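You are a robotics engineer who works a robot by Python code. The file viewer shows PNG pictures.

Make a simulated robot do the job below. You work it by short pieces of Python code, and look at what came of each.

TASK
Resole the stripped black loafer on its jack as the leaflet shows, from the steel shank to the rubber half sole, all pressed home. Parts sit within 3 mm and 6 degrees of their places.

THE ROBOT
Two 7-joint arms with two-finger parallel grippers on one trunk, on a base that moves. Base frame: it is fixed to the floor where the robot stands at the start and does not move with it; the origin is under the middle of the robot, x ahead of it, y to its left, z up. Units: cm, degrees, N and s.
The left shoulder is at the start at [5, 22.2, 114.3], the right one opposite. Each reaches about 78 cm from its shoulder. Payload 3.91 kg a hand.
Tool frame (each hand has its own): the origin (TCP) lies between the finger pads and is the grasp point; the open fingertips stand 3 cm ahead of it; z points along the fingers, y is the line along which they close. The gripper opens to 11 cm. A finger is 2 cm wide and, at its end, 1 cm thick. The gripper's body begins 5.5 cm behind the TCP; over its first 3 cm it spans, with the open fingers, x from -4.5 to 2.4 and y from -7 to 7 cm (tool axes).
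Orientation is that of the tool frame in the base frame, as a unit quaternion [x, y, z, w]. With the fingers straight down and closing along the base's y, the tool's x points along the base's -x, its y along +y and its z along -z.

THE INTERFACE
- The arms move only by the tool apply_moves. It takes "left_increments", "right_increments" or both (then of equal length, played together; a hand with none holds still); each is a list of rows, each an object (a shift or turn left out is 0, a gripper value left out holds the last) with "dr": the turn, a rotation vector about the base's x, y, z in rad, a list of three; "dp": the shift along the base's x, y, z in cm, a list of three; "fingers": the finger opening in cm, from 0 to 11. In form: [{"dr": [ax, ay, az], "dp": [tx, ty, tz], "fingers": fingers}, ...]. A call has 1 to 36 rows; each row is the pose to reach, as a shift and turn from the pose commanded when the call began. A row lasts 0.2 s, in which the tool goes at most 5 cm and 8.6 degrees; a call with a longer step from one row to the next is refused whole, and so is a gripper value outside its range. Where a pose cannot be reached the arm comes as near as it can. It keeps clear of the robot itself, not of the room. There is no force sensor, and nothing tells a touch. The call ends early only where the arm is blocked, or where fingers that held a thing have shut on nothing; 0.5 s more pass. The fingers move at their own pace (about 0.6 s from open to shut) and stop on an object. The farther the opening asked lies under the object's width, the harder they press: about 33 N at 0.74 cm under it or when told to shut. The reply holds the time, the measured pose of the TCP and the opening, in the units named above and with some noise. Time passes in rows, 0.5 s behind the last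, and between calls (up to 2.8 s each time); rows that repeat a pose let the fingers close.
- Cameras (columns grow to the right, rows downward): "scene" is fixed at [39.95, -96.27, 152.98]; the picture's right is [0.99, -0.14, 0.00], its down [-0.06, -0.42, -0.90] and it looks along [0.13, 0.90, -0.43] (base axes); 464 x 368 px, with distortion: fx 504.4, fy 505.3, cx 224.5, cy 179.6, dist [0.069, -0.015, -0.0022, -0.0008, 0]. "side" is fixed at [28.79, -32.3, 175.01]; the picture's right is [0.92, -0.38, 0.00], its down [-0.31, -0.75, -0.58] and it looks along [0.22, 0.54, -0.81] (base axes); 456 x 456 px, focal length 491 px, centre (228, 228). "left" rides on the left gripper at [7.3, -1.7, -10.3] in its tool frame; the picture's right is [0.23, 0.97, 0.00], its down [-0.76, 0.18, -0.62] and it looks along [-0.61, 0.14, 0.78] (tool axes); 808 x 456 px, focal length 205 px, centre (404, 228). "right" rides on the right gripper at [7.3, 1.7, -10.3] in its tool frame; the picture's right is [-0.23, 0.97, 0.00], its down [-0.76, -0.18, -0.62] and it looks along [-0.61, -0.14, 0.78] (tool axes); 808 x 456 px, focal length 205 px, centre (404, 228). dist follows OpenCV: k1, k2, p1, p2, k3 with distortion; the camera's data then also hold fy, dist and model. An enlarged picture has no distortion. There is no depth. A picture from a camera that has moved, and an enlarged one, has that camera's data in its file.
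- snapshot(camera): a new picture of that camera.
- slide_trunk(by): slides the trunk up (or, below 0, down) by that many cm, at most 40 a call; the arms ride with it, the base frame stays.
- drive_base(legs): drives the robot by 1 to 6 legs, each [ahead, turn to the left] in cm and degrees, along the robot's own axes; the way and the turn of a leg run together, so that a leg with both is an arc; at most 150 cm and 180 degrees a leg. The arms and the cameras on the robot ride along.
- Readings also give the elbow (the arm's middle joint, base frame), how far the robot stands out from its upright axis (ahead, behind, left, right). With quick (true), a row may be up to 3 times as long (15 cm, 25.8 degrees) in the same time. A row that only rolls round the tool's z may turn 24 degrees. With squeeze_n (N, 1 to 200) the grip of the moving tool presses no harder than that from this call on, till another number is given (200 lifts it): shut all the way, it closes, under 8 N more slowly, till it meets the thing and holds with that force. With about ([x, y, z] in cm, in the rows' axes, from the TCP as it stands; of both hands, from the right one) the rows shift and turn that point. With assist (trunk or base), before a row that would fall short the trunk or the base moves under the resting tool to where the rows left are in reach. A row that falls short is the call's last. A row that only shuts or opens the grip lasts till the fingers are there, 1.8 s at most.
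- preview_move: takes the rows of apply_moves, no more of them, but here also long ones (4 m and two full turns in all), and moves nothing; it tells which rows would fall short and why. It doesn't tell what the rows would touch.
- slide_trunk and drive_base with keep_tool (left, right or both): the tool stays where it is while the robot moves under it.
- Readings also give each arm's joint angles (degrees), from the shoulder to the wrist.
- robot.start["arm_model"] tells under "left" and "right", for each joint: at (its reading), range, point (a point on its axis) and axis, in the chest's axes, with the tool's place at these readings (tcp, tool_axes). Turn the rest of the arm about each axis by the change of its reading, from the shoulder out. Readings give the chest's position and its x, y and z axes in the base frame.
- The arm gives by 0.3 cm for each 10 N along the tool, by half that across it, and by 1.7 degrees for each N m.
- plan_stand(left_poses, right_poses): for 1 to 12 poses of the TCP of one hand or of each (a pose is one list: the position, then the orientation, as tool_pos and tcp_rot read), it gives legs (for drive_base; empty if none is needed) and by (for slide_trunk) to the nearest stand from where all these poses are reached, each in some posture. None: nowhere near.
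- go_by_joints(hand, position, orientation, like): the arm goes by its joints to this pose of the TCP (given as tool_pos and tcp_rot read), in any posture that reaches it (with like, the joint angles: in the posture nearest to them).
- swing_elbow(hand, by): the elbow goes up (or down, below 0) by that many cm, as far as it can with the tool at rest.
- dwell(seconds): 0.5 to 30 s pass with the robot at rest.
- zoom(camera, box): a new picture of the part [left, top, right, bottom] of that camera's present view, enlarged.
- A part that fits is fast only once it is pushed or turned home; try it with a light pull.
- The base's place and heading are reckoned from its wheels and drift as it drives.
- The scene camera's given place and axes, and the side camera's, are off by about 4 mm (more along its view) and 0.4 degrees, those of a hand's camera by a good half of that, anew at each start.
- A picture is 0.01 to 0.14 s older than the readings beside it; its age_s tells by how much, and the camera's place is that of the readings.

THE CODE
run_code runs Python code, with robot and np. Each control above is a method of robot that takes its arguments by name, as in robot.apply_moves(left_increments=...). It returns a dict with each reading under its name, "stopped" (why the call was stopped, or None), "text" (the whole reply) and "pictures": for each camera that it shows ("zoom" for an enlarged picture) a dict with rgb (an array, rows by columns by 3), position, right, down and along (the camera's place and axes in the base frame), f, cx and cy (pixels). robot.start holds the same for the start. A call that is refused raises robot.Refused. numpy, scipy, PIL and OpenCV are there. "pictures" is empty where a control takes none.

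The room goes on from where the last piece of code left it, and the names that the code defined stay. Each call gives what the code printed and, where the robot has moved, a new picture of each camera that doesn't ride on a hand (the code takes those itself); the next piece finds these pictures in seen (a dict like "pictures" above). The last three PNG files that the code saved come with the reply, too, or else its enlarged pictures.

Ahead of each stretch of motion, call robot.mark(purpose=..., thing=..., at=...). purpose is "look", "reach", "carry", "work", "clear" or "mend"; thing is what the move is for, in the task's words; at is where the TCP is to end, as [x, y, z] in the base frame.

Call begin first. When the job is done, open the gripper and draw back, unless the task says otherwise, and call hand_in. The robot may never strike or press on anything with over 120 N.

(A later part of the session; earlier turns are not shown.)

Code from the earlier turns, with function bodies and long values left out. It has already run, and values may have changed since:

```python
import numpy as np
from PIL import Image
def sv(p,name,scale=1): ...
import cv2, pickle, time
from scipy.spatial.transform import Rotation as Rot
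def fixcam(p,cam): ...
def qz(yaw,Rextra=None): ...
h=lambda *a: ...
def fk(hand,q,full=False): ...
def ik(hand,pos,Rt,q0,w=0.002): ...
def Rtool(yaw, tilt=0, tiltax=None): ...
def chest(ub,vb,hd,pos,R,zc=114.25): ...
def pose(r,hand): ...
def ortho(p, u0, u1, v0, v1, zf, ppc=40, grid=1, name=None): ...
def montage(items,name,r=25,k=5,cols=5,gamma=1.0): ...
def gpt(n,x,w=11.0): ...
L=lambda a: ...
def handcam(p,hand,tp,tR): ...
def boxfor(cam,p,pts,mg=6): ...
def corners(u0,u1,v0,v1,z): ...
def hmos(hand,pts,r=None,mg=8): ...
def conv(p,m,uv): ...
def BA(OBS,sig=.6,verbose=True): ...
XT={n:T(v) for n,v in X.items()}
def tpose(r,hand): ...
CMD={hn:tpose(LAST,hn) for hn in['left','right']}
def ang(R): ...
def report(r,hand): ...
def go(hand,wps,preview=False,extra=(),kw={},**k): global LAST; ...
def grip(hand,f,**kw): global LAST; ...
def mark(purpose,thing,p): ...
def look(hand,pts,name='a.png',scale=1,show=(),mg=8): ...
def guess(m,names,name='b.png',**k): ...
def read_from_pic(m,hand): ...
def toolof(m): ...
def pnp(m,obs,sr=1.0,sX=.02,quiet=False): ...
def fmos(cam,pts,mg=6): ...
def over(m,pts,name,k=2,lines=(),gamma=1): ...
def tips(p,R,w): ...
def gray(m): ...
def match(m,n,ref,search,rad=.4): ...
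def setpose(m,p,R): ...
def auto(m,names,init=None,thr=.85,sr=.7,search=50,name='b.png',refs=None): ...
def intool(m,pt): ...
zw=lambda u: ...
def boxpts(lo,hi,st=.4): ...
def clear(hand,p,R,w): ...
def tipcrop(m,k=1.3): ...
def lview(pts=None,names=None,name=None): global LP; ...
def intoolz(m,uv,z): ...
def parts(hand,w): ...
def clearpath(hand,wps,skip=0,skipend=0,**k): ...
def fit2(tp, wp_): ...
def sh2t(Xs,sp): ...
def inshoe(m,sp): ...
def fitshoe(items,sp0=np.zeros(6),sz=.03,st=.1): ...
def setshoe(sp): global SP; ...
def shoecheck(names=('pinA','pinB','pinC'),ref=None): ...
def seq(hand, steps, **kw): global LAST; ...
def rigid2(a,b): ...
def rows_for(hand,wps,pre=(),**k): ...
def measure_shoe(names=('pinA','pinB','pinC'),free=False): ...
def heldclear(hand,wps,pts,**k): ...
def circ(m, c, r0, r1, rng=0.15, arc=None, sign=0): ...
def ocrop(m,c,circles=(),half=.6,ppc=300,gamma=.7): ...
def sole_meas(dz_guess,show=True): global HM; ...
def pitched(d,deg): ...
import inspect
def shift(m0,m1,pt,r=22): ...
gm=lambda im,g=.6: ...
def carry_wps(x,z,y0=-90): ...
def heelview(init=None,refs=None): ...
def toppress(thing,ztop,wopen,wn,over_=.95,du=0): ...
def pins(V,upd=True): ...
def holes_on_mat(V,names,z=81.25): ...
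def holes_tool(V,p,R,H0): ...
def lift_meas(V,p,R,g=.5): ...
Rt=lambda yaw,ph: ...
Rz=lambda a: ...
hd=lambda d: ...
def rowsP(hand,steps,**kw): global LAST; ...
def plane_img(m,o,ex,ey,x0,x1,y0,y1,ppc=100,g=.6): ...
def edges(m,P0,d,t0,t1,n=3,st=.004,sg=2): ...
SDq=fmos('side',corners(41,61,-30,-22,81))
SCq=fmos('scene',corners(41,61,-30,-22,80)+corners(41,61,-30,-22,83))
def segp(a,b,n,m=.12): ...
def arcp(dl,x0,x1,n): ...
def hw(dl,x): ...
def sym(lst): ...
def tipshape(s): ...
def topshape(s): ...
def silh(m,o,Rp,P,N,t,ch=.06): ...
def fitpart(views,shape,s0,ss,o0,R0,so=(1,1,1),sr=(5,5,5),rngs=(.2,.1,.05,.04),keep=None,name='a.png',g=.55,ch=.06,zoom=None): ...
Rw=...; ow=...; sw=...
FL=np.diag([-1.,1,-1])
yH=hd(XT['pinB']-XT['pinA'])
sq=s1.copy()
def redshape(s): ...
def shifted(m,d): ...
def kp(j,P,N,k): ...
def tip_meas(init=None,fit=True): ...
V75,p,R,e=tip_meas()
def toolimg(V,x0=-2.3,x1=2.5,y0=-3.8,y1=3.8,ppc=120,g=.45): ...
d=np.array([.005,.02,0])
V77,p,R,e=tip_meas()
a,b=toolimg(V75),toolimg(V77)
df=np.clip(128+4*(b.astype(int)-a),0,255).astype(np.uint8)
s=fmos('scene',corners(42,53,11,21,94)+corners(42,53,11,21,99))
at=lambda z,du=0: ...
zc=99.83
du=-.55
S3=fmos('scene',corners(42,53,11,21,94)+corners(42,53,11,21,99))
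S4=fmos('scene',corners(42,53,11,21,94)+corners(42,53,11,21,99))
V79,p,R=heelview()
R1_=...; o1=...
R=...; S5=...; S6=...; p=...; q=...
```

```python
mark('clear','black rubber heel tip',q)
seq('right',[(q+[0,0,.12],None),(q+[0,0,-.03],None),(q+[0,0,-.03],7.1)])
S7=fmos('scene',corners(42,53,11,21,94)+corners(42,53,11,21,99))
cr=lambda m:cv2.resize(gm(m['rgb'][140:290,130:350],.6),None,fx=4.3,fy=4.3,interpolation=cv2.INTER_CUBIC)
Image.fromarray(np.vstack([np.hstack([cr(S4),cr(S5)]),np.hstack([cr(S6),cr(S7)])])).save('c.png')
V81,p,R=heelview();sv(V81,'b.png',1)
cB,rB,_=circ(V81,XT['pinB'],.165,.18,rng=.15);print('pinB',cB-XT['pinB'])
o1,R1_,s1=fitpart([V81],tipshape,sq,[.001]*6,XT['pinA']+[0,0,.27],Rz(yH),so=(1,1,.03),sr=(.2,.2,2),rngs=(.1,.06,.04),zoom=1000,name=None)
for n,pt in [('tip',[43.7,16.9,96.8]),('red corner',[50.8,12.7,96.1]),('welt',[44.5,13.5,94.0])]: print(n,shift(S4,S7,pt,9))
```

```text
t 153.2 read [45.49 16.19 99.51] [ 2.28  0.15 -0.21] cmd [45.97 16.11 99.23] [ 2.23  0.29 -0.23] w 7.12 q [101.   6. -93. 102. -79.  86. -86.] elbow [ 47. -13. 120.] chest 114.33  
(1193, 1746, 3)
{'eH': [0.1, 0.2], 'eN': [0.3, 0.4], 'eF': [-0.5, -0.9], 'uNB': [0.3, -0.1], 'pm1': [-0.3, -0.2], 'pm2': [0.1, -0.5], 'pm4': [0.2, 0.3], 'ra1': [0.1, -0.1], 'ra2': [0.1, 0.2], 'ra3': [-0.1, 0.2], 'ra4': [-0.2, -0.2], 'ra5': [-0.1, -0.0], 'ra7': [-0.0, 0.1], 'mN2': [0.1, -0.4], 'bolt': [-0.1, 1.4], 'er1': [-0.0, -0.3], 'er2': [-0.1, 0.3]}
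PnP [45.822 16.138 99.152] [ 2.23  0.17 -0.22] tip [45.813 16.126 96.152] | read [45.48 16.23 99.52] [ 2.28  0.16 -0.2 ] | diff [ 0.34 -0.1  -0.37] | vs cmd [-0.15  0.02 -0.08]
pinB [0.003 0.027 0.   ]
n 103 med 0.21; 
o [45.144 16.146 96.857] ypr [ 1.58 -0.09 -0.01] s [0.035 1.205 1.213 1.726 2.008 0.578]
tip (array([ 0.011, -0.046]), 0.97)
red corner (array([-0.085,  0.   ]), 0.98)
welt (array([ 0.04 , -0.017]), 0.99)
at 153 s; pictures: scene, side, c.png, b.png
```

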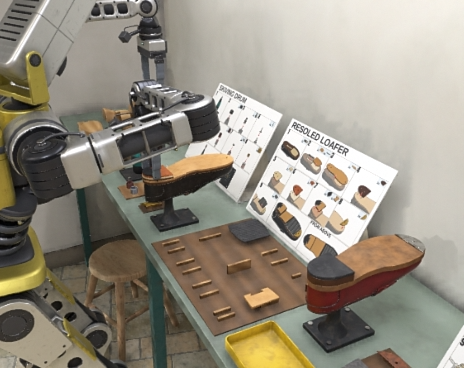

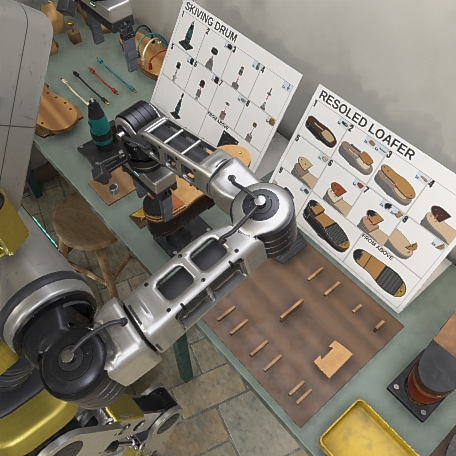

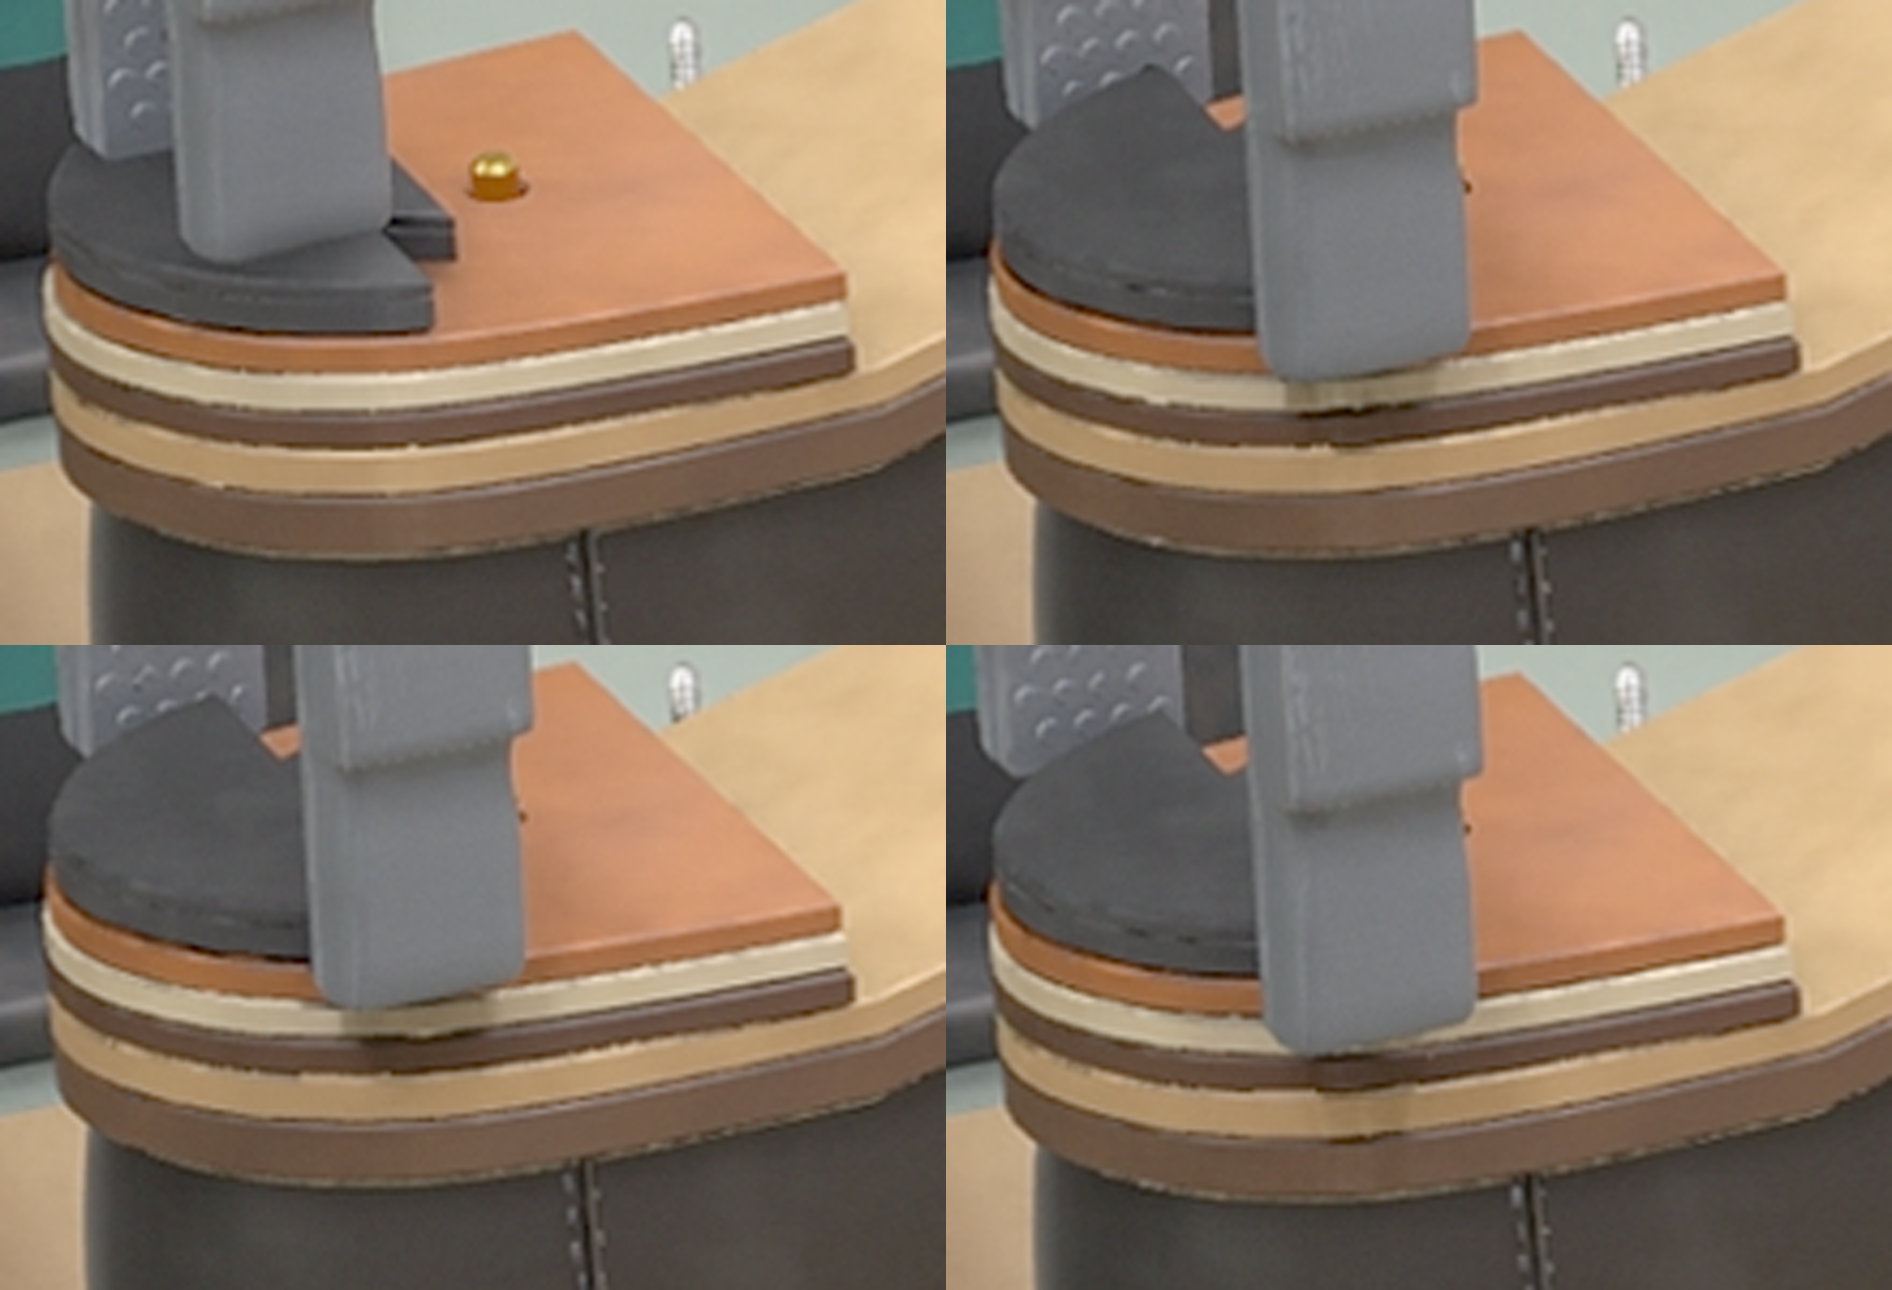

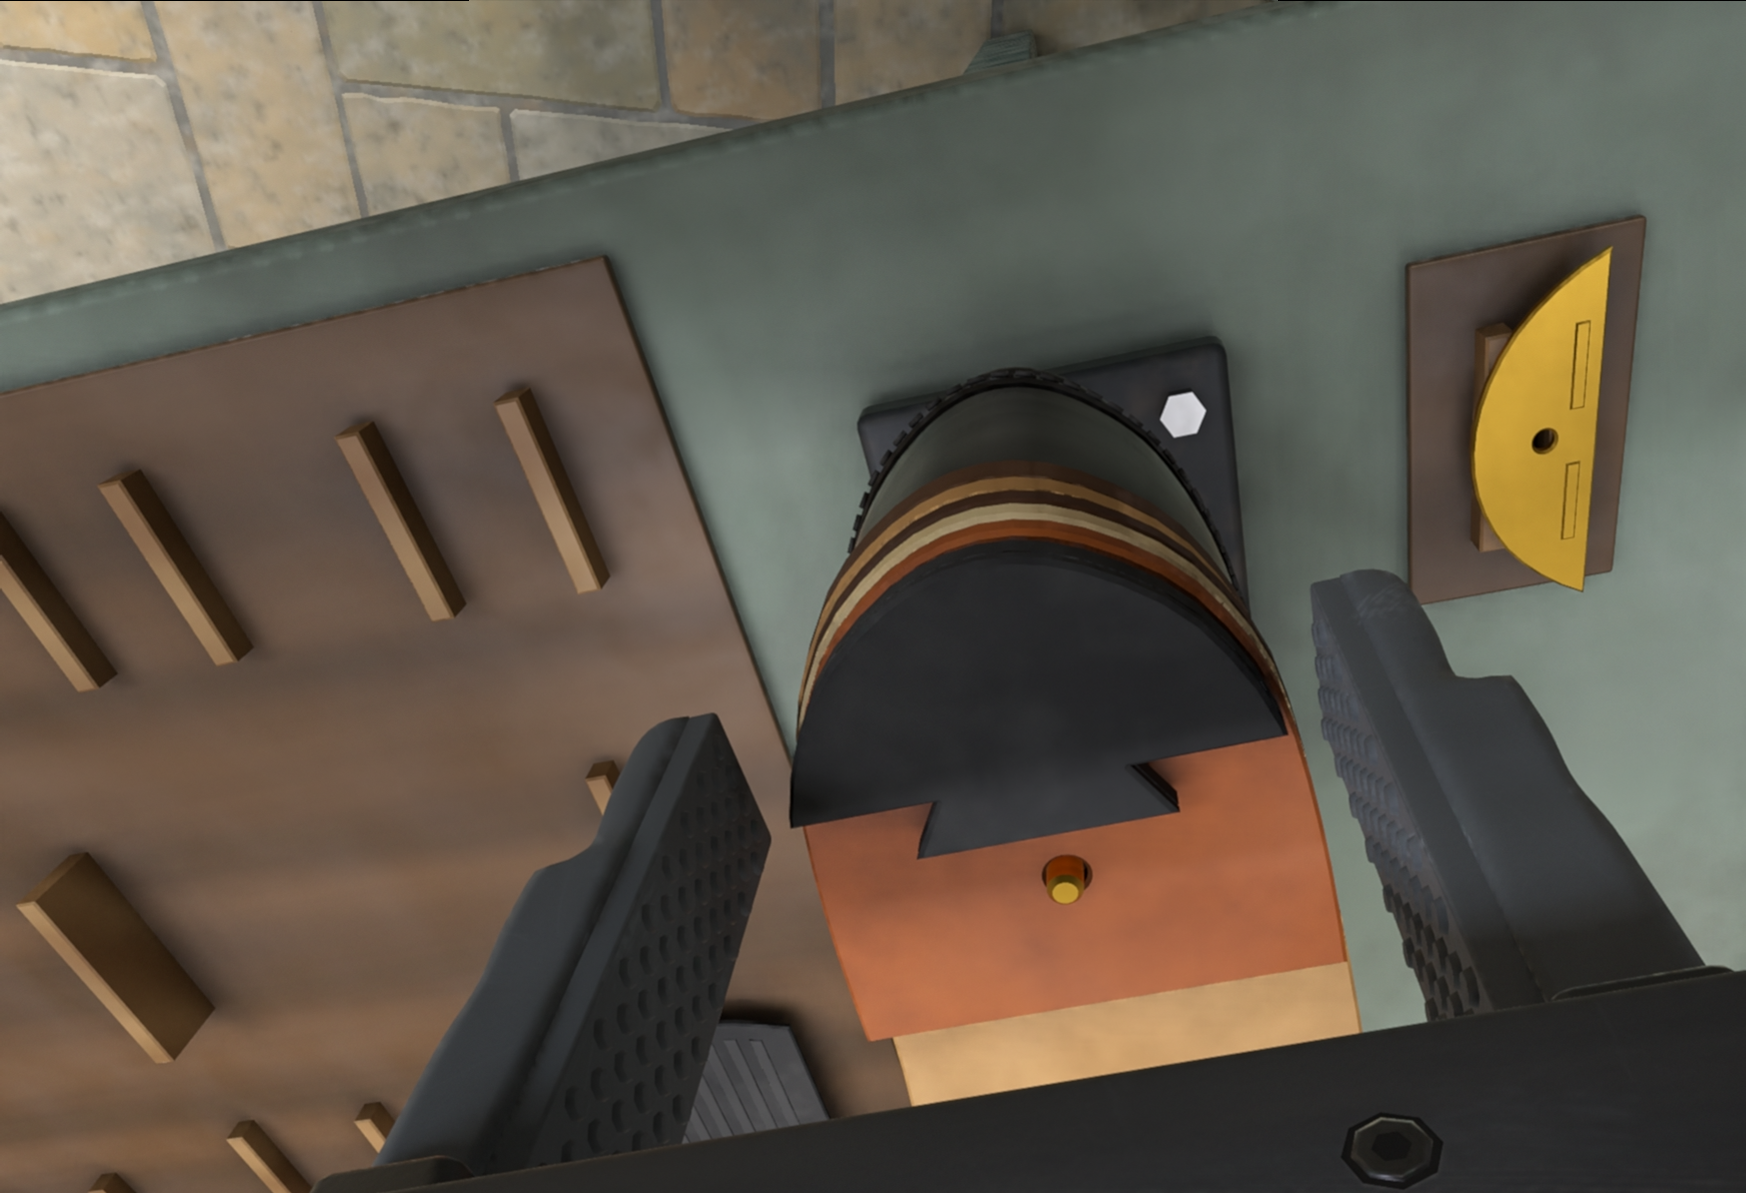

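```python
CMD['right']=(p,R)
dB=cB-XT['pinB'];XT['pinB']=cB;XT['pinA']=XT['pinA']+[0,.035,0];OQ,RQ=o1,R1_
Rg=Rw@FL;gp=ow+Rw@[2.9,0,2.53];hv=gp+[.15,.25,3.0];print(gp,ang(Rg))
wps=[(np.array([46.0,15.2,102.2]),Rtool(0),7.4),(np.array([49.0,2.0,101.3]),Rtool(-28),8.2),(np.array([55.3,-24.5,92.5]),Rtool(-83),8.2),(hv,Rg,8.2)]
pre=(.4,1.2)
c=clearpath('right',wps,pre=pre)
r=go('right',wps,preview=True,pre=pre)
if 'every row is in reach' in r['text'] and min(c.values())>3:
    mark('reach','tan heel top piece',gp)
    go('right',wps,pre=pre,kw=dict(squeeze_n=200))
    V82=look('right',corners(42,72,-31,-14,81),name='b.png')
    pr,Rr=read_from_pic(V82,'right');setpose(V82,pr+[.27,-.36,-.52],Rr)
    o2,R2_,s2=fitpart([V82],topshape,sw,[.003,.01,.01,.01,.01,.005,.02],ow,Rw,sr=(.2,.2,2),rngs=(.4,.2,.1,.05,.04),zoom=1000)
    print(o2-ow)
    S8=fmos('scene',corners(42,71,11,21,94)+corners(42,71,11,21,99));SD8=fmos('side',corners(42,71,11,21,96.5));over(SD8,[],'c.png',2.2,gamma=.7)
```

```text
[ 55.54932376 -26.33919109  83.97596958] [-87.88   0.08   0.05]
{'body': 8.33, 'blk': 8.83, 'cam': 14.11, 'carr': 7.14, 'wrist': 17.82} fingers [ 0.2  0.6  1.   2.   2.1  1.9  3.9  7.  10.6 13.9 17.4 21.  24.8 28.6 32.5 34.8 35.7 36. ]
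18 every row is in reach
t 157.2 read [ 55.7  -26.1   87.58] [-87.82   0.02   0.41] cmd [ 55.7  -26.09  86.98] [-87.88   0.08   0.05] w 8.2 q [  90.   69. -105.   98.  -92.   75.  -62.] elbow [ 31. -39. 114.] chest 114.28  
(1480, 3526, 3)
n 137 med 0.18; 
o [ 55.385 -23.452  81.41 ] ypr [-87.86  -0.01  -0.02] s [0.038 1.313 1.332 1.835 2.117 5.536 0.65 ]
[-0.05430977 -0.01337833 -0.03911357]
at 157 s; pictures: scene, side, b.png, a.png, c.png
```

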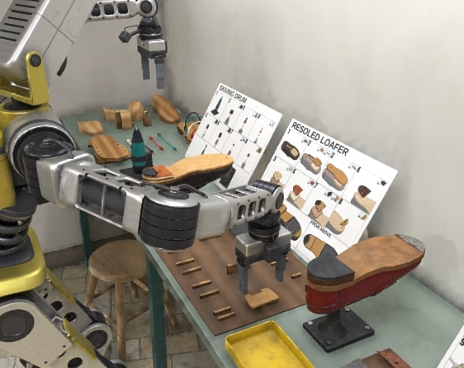

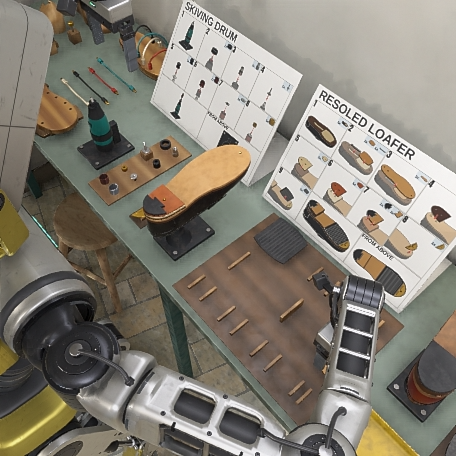

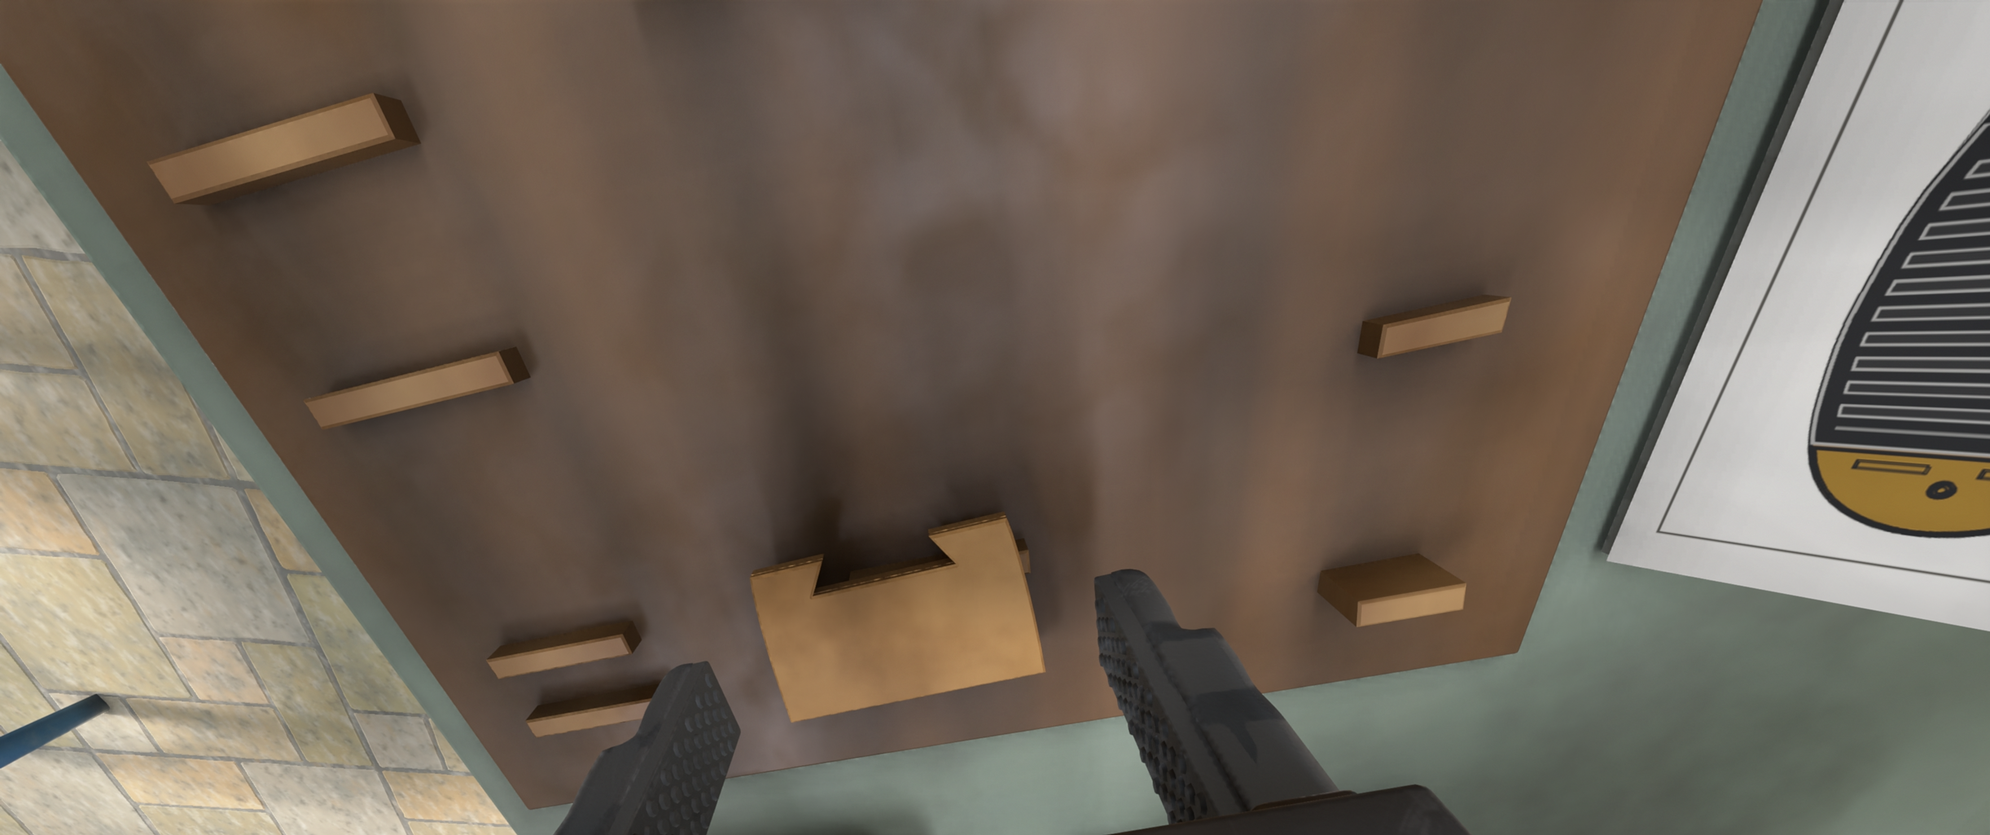

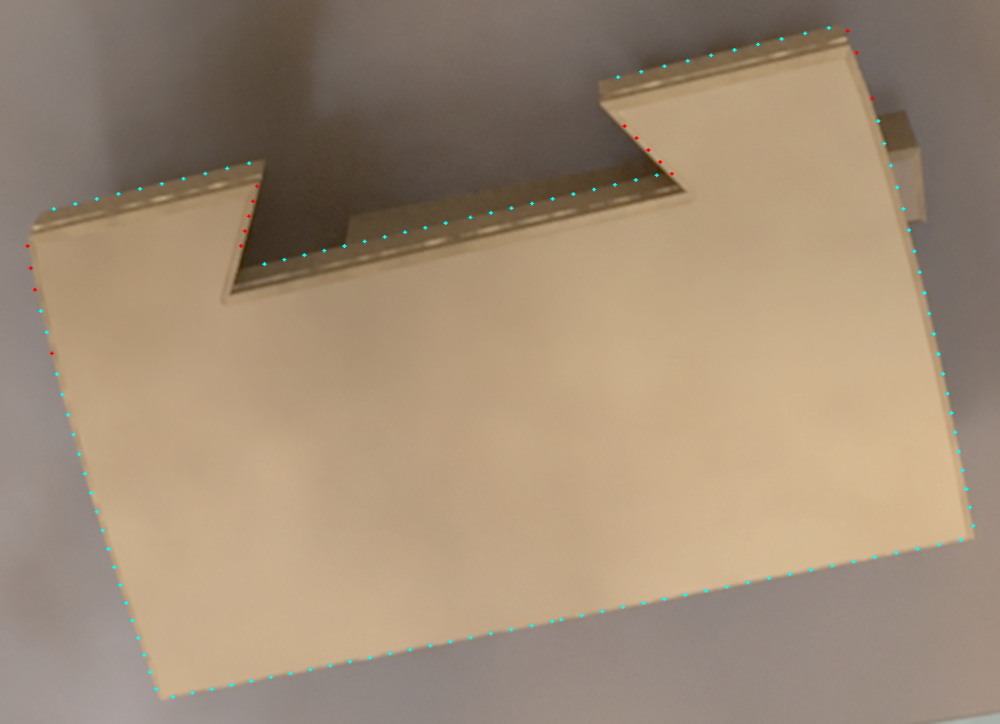

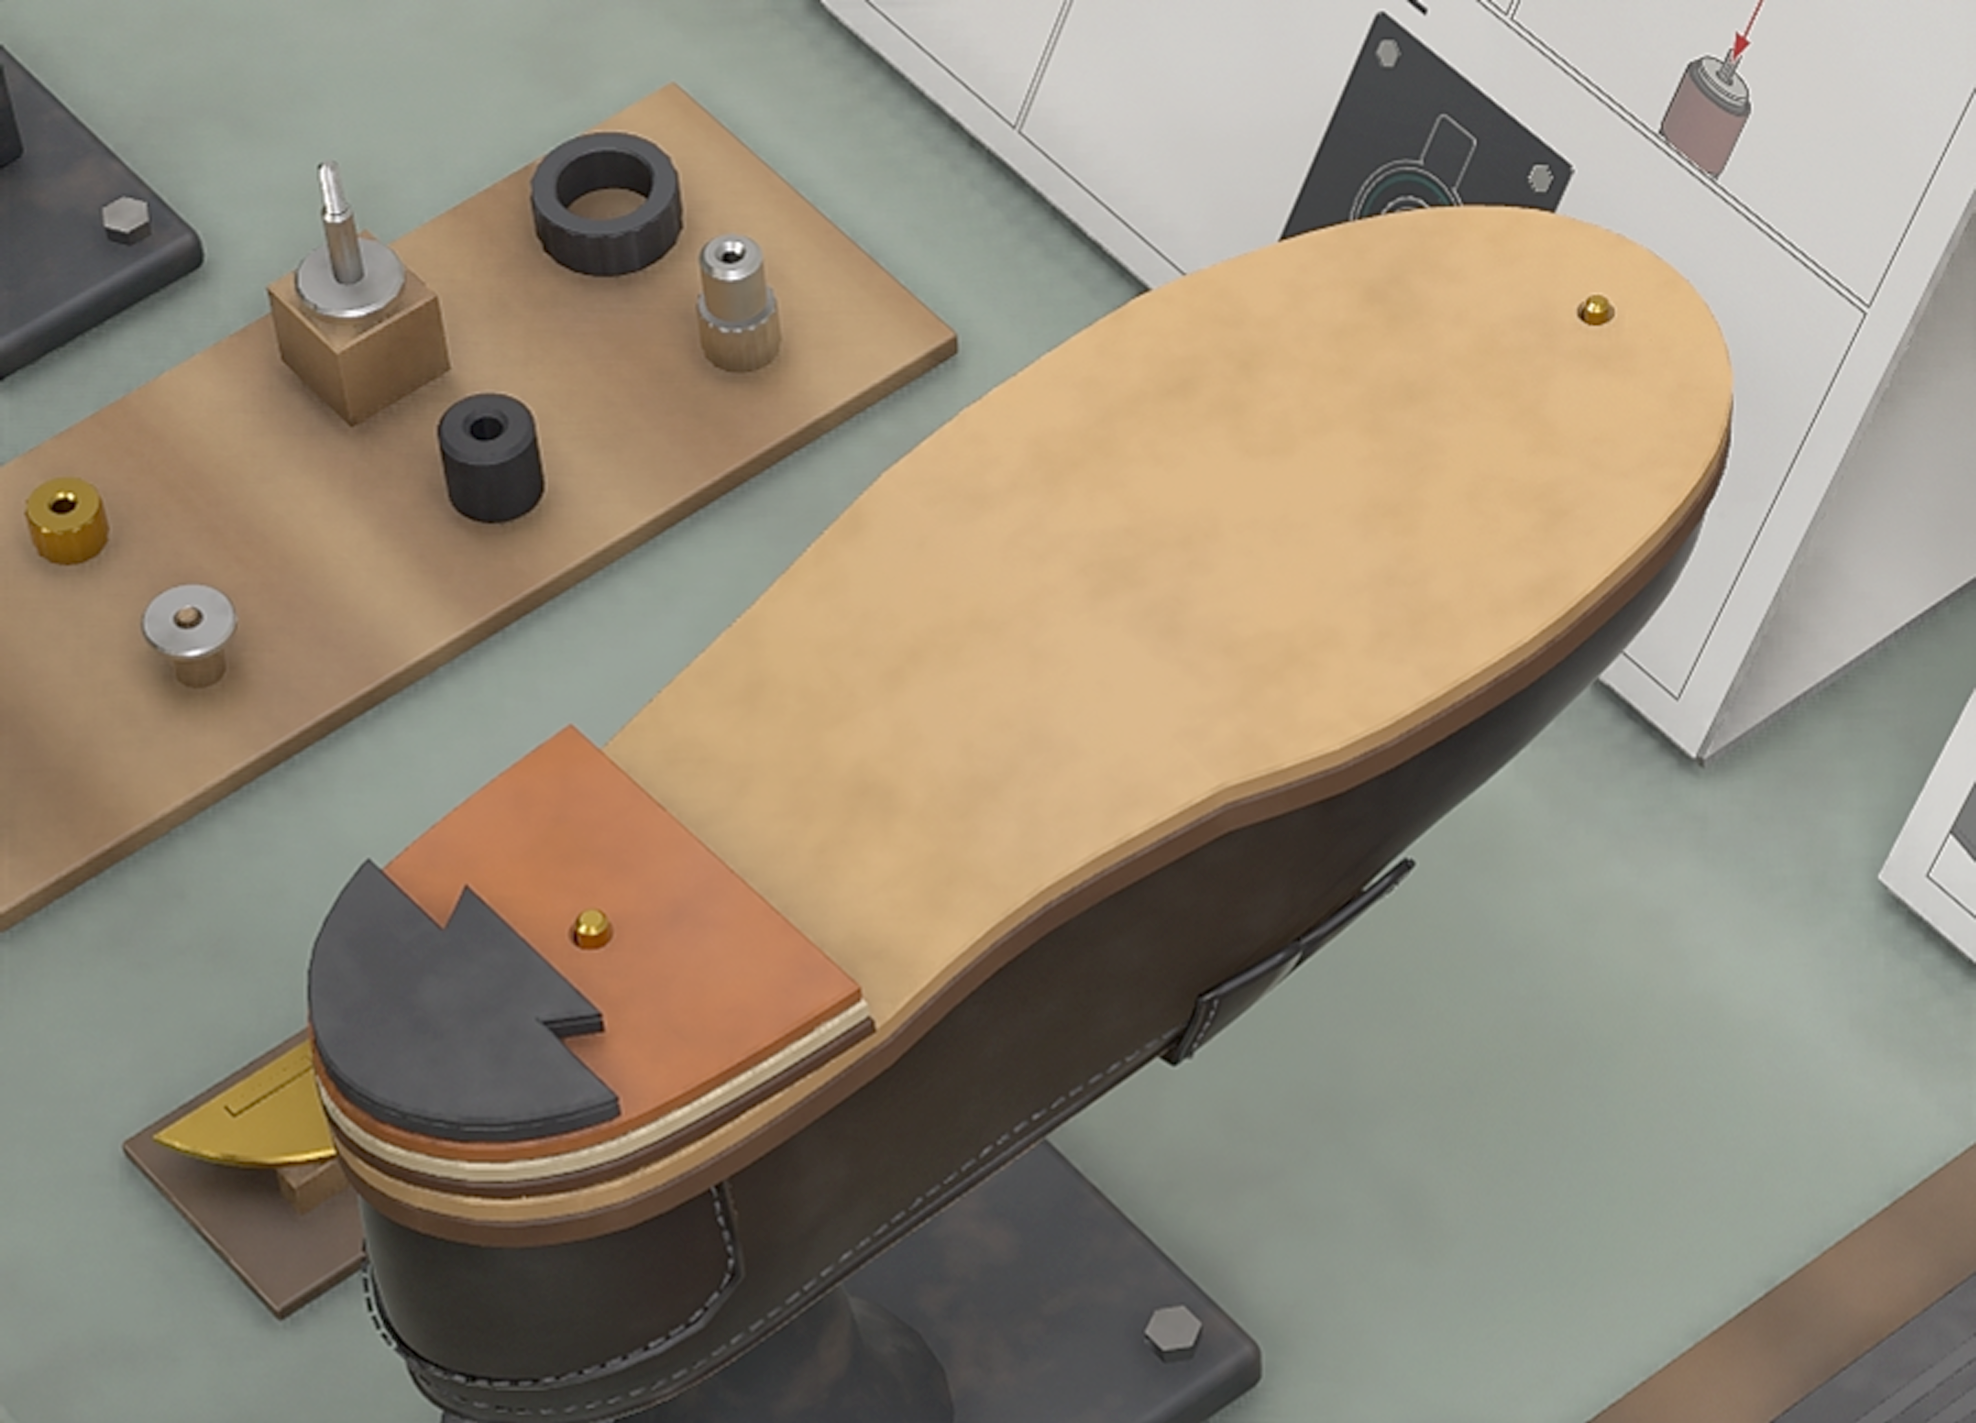

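```python
p,R=toolof(V82);p=p-(o2-ow);setpose(V82,p,R);CMD['right']=(p,R)
go('right',[(gp+[0,0,.03],Rg,7.9)],v=3)
V83=look('right',corners(44,70,-31,-18,81),name=None)
setpose(V83,gp,read_from_pic(V83,'right')[1])
o2,R2_,s2=fitpart([V83],topshape,sw,[.003,.1,.1,.1,.1,.005,.02],ow,Rw,sr=(.2,.2,2),rngs=(.25,.12,.06,.04),zoom=1000)
p,R=toolof(V83);p=p-(o2-ow);setpose(V83,p,R);print('tcp in part',R2_.T@(p-ow),Rot.from_matrix(R2_.T@R@FL).as_rotvec(degrees=True))
s=fmos('scene',corners(50,61,-30,-23,80)+corners(50,61,-30,-23,84));over(s,list(tips(p,R,7.9)),'c.png',3,gamma=.7)
```

```text
t 158.3 read [ 55.23 -26.1   84.44] [-87.82  -0.05  -0.25] cmd [ 55.55 -26.34  84.01] [-87.88   0.08   0.05] w 7.92 q [  88.   68. -108.   98.  -94.   70.  -60.] elbow [ 31. -38. 113.] chest 114.44  
(1582, 3149, 3)
n 131 med 0.16; 
o [ 55.5   -23.573  81.318] ypr [-87.93   0.08  -0.1 ] s [0.037 1.439 1.445 1.973 2.286 5.533 0.628]
tcp in part [ 2.76257201 -0.05531076  2.66169958] [ 0.13265003 -0.27632304  0.08332463]
at 158 s; pictures: scene, side, a.png, c.png
```

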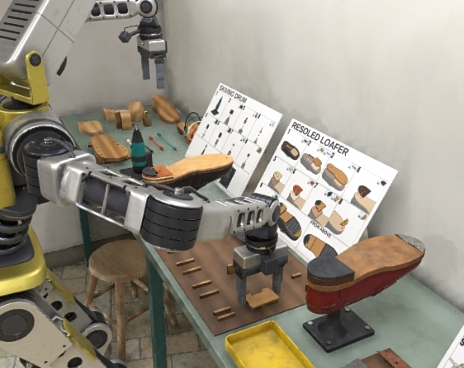

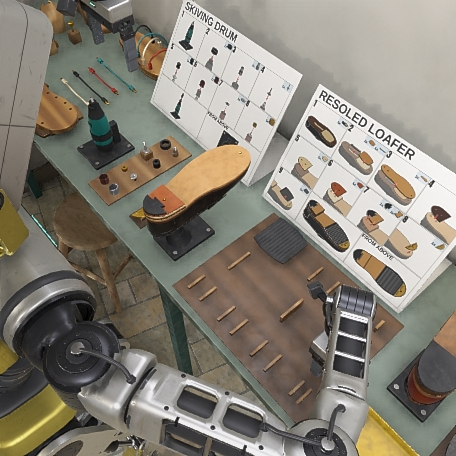

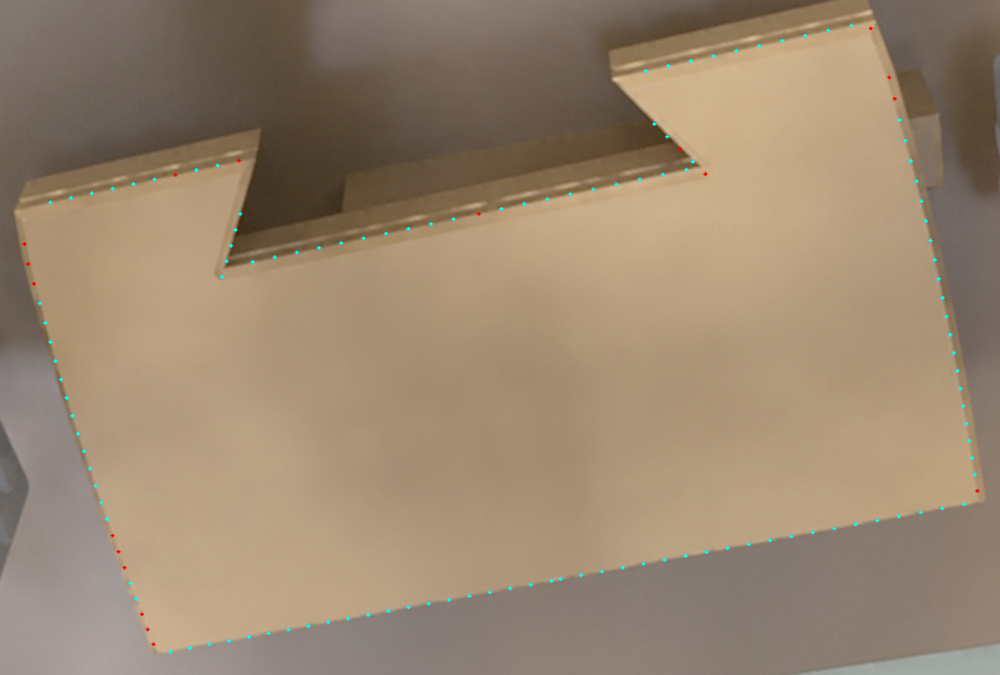

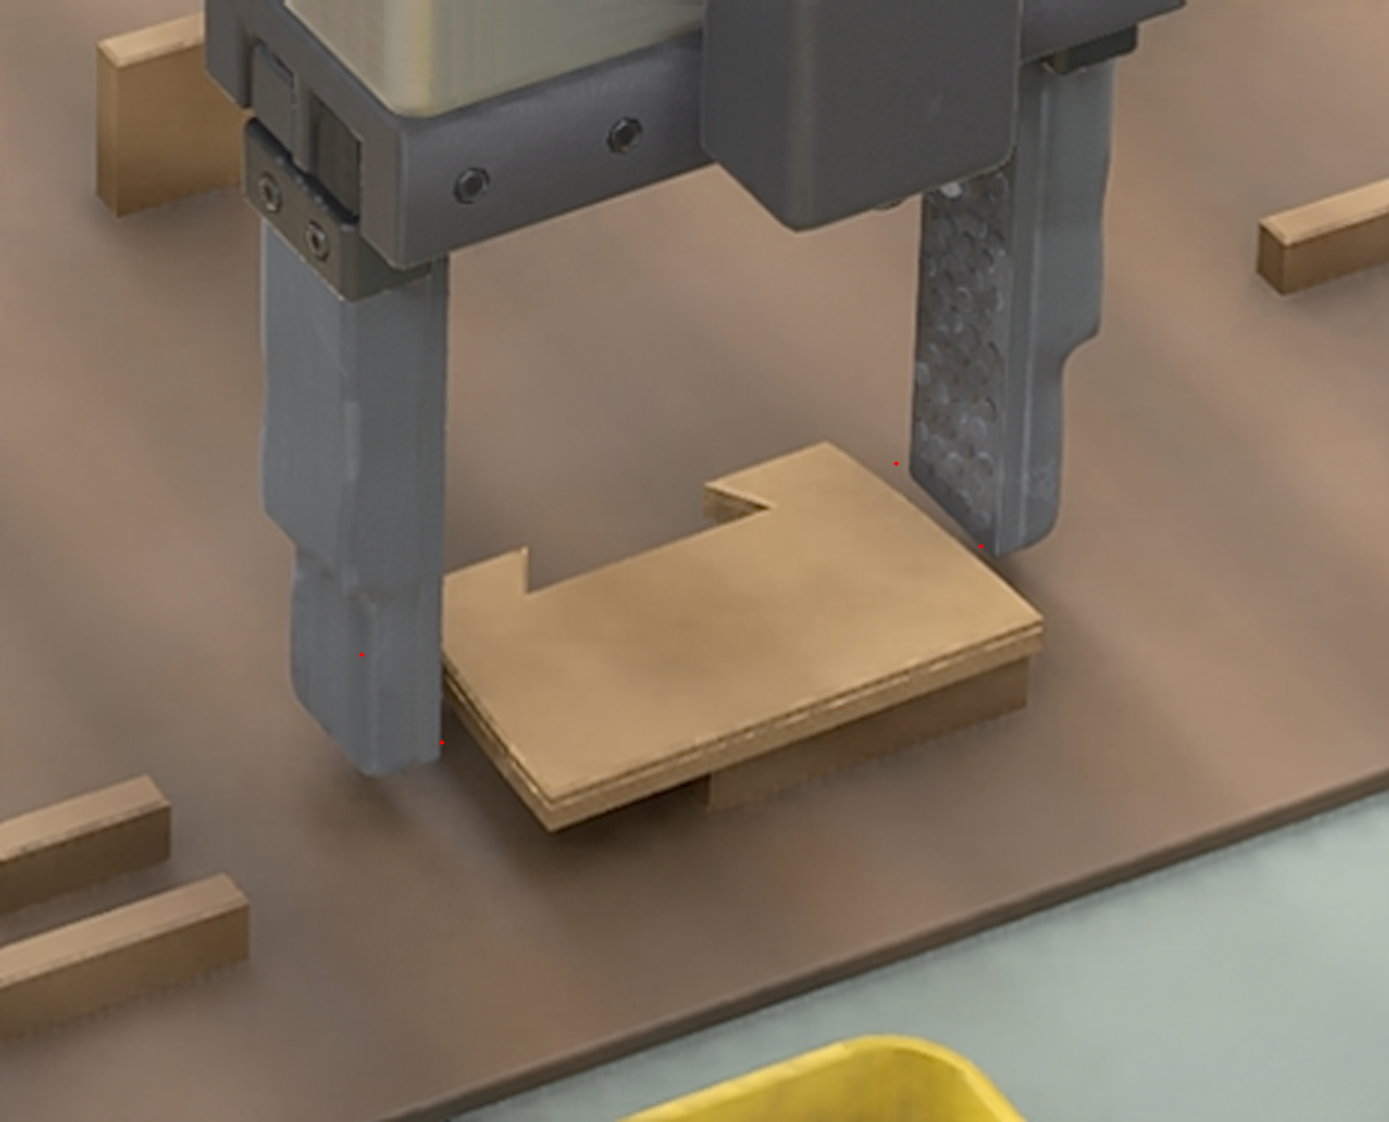

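```python
src=inspect.getsource(fitpart).replace("zoom=None):","zoom=None,outer=0):").replace("i=G.argmax(1);gmx=G.max(1);","i=G.argmax(1);gmx=G.max(1)\n            if outer: pk=(G[:,1:-1]>=G[:,:-2])&(G[:,1:-1]>G[:,2:])&(G[:,2:]>0)&(G[:,1:-1]>outer*gmx[:,None]);i=np.where(pk.any(1),pk.shape[1]-pk[:,::-1].argmax(1),i)\n            ")
exec(src)
setpose(V83,p-[0,.1,.15],R)
o2,R2_,s2=fitpart([V83],topshape,[.037,1.315,1.333,1.836,2.118,5.535,.65],[.003,.03,.05,.05,.03,.005,.01],ow,Rw,sr=(.2,.2,2),rngs=(.12,.08,.05,.04),zoom=1000,outer=.4)
p,R=toolof(V83);p=p-(o2-ow);setpose(V83,p,R);print('tcp in part',R2_.T@(p-ow),Rot.from_matrix(R2_.T@R@FL).as_rotvec(degrees=True))
o3,R3_,s3=fitpart([V82],topshape,[.037,1.315,1.333,1.836,2.118,5.535,.65],[.003,.03,.05,.05,.03,.005,.01],ow,Rw,sr=(.2,.2,2),rngs=(.12,.08,.05,.04),name=None,outer=.4)
o3,R3_,s3=fitpart([SDq,SCq],topshape,[.037,1.315,1.333,1.836,2.118,5.535,.65],[.05,.05,.05,.05,.05,.005,.01],ow,Rw,sr=(.2,.2,2),rngs=(.12,.08,.05,.04),name='b.png',outer=.4)
```

```text
n 133 med 0.19; 
o [ 55.465 -23.403  81.464] ypr [-87.9    0.02  -0.04] s [0.037 1.299 1.311 1.815 2.108 5.536 0.652]
tcp in part [ 2.90050819 -0.08508963  2.4934249 ] [ 0.07815163 -0.21580717  0.05660021]
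n 138 med 0.14; 
o [ 55.439 -23.448  81.444] ypr [-87.88   0.04  -0.04] s [0.037 1.304 1.312 1.81  2.111 5.535 0.651]
n 136 med 0.2; n 129 med 0.01; 
o [ 55.438 -23.437  81.457] ypr [-87.9    0.06  -0.06] s [0.049 1.327 1.337 1.836 2.123 5.535 0.65 ]
at 158 s; pictures: a.png, b.png
```

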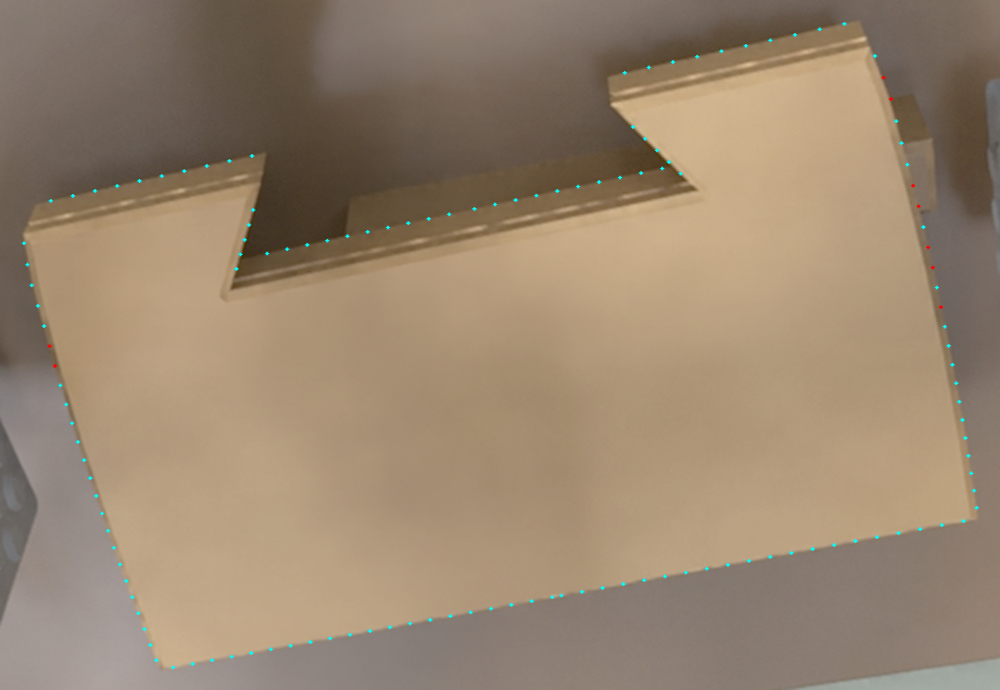

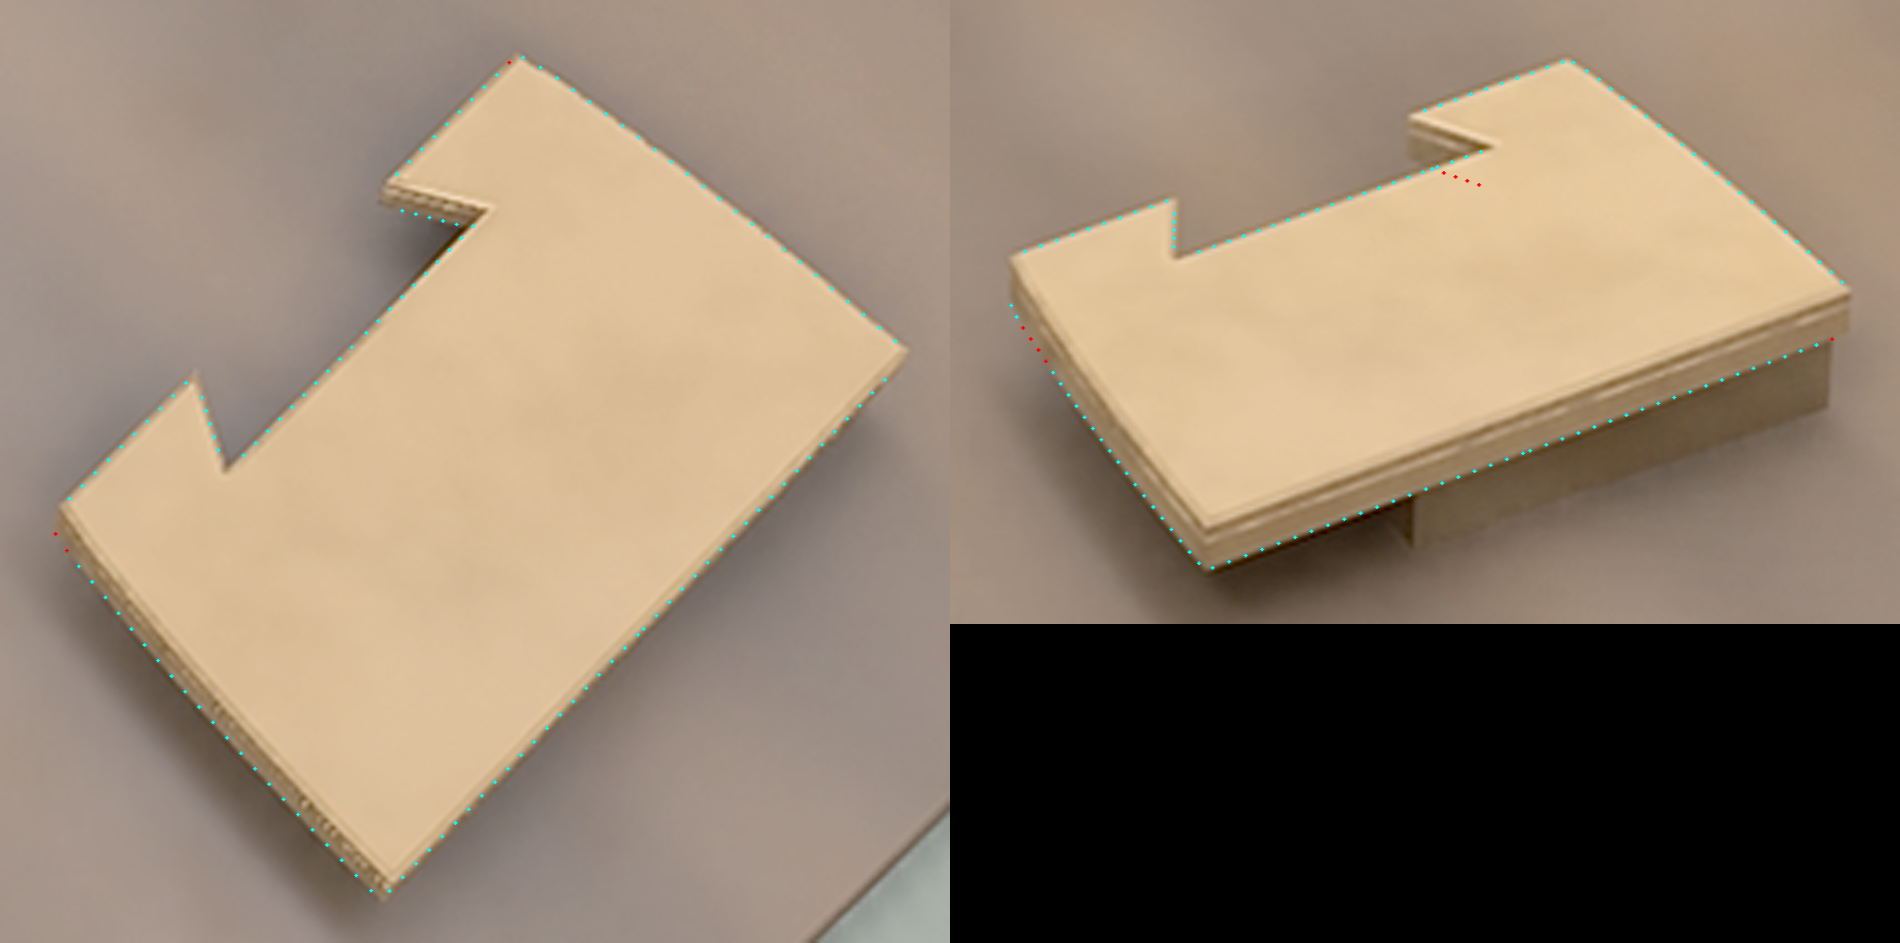

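```python
CMD['right']=(p,R);sw=np.array([.037,1.302,1.312,1.812,2.11,5.535,.65])
g=p+[.07,0,.05]
seq('right',[(g,0),(g,0)],squeeze_n=10)
V84=look('right',corners(44,70,-31,-18,81),name=None)
setpose(V84,g,R)
o2,R2_,s2=fitpart([V84],topshape,sw,[.001]*7,ow,Rw,sr=(.5,.5,2),rngs=(.12,.08,.05,.04),zoom=1000,outer=.4,keep=lambda j,P,N,k:~((np.abs(P[:,1])>3.2)&(P[:,0]>1.8)&(P[:,0]<4.1)))
p,R=toolof(V84);oT=R.T@(o2-p);RTq=R.T@R2_;print('tcp in part',R2_.T@(p-o2),Rot.from_matrix(R2_.T@R@FL).as_rotvec(degrees=True));p=p-(o2-ow)
```

```text
t 159.6 read [ 55.25 -25.96  84.41] [-87.82  -0.14  -0.18] cmd [ 55.53 -26.34  83.99] [-87.84  -0.04  -0.2 ] w 6.84 q [  88.   68. -108.   98.  -94.   70.  -60.] elbow [ 31. -38. 113.] chest 114.44  
(1590, 3127, 3)
n 112 med 0.18; 
o [ 55.424 -23.404  81.475] ypr [-87.83  -0.17  -0.01] s [0.037 1.302 1.312 1.812 2.11  5.535 0.65 ]
tcp in part [ 2.94628546 -0.00335182  2.50752634] [ 0.04221598 -0.02787328 -0.01690985]
at 160 s; pictures: scene, side, a.png
```

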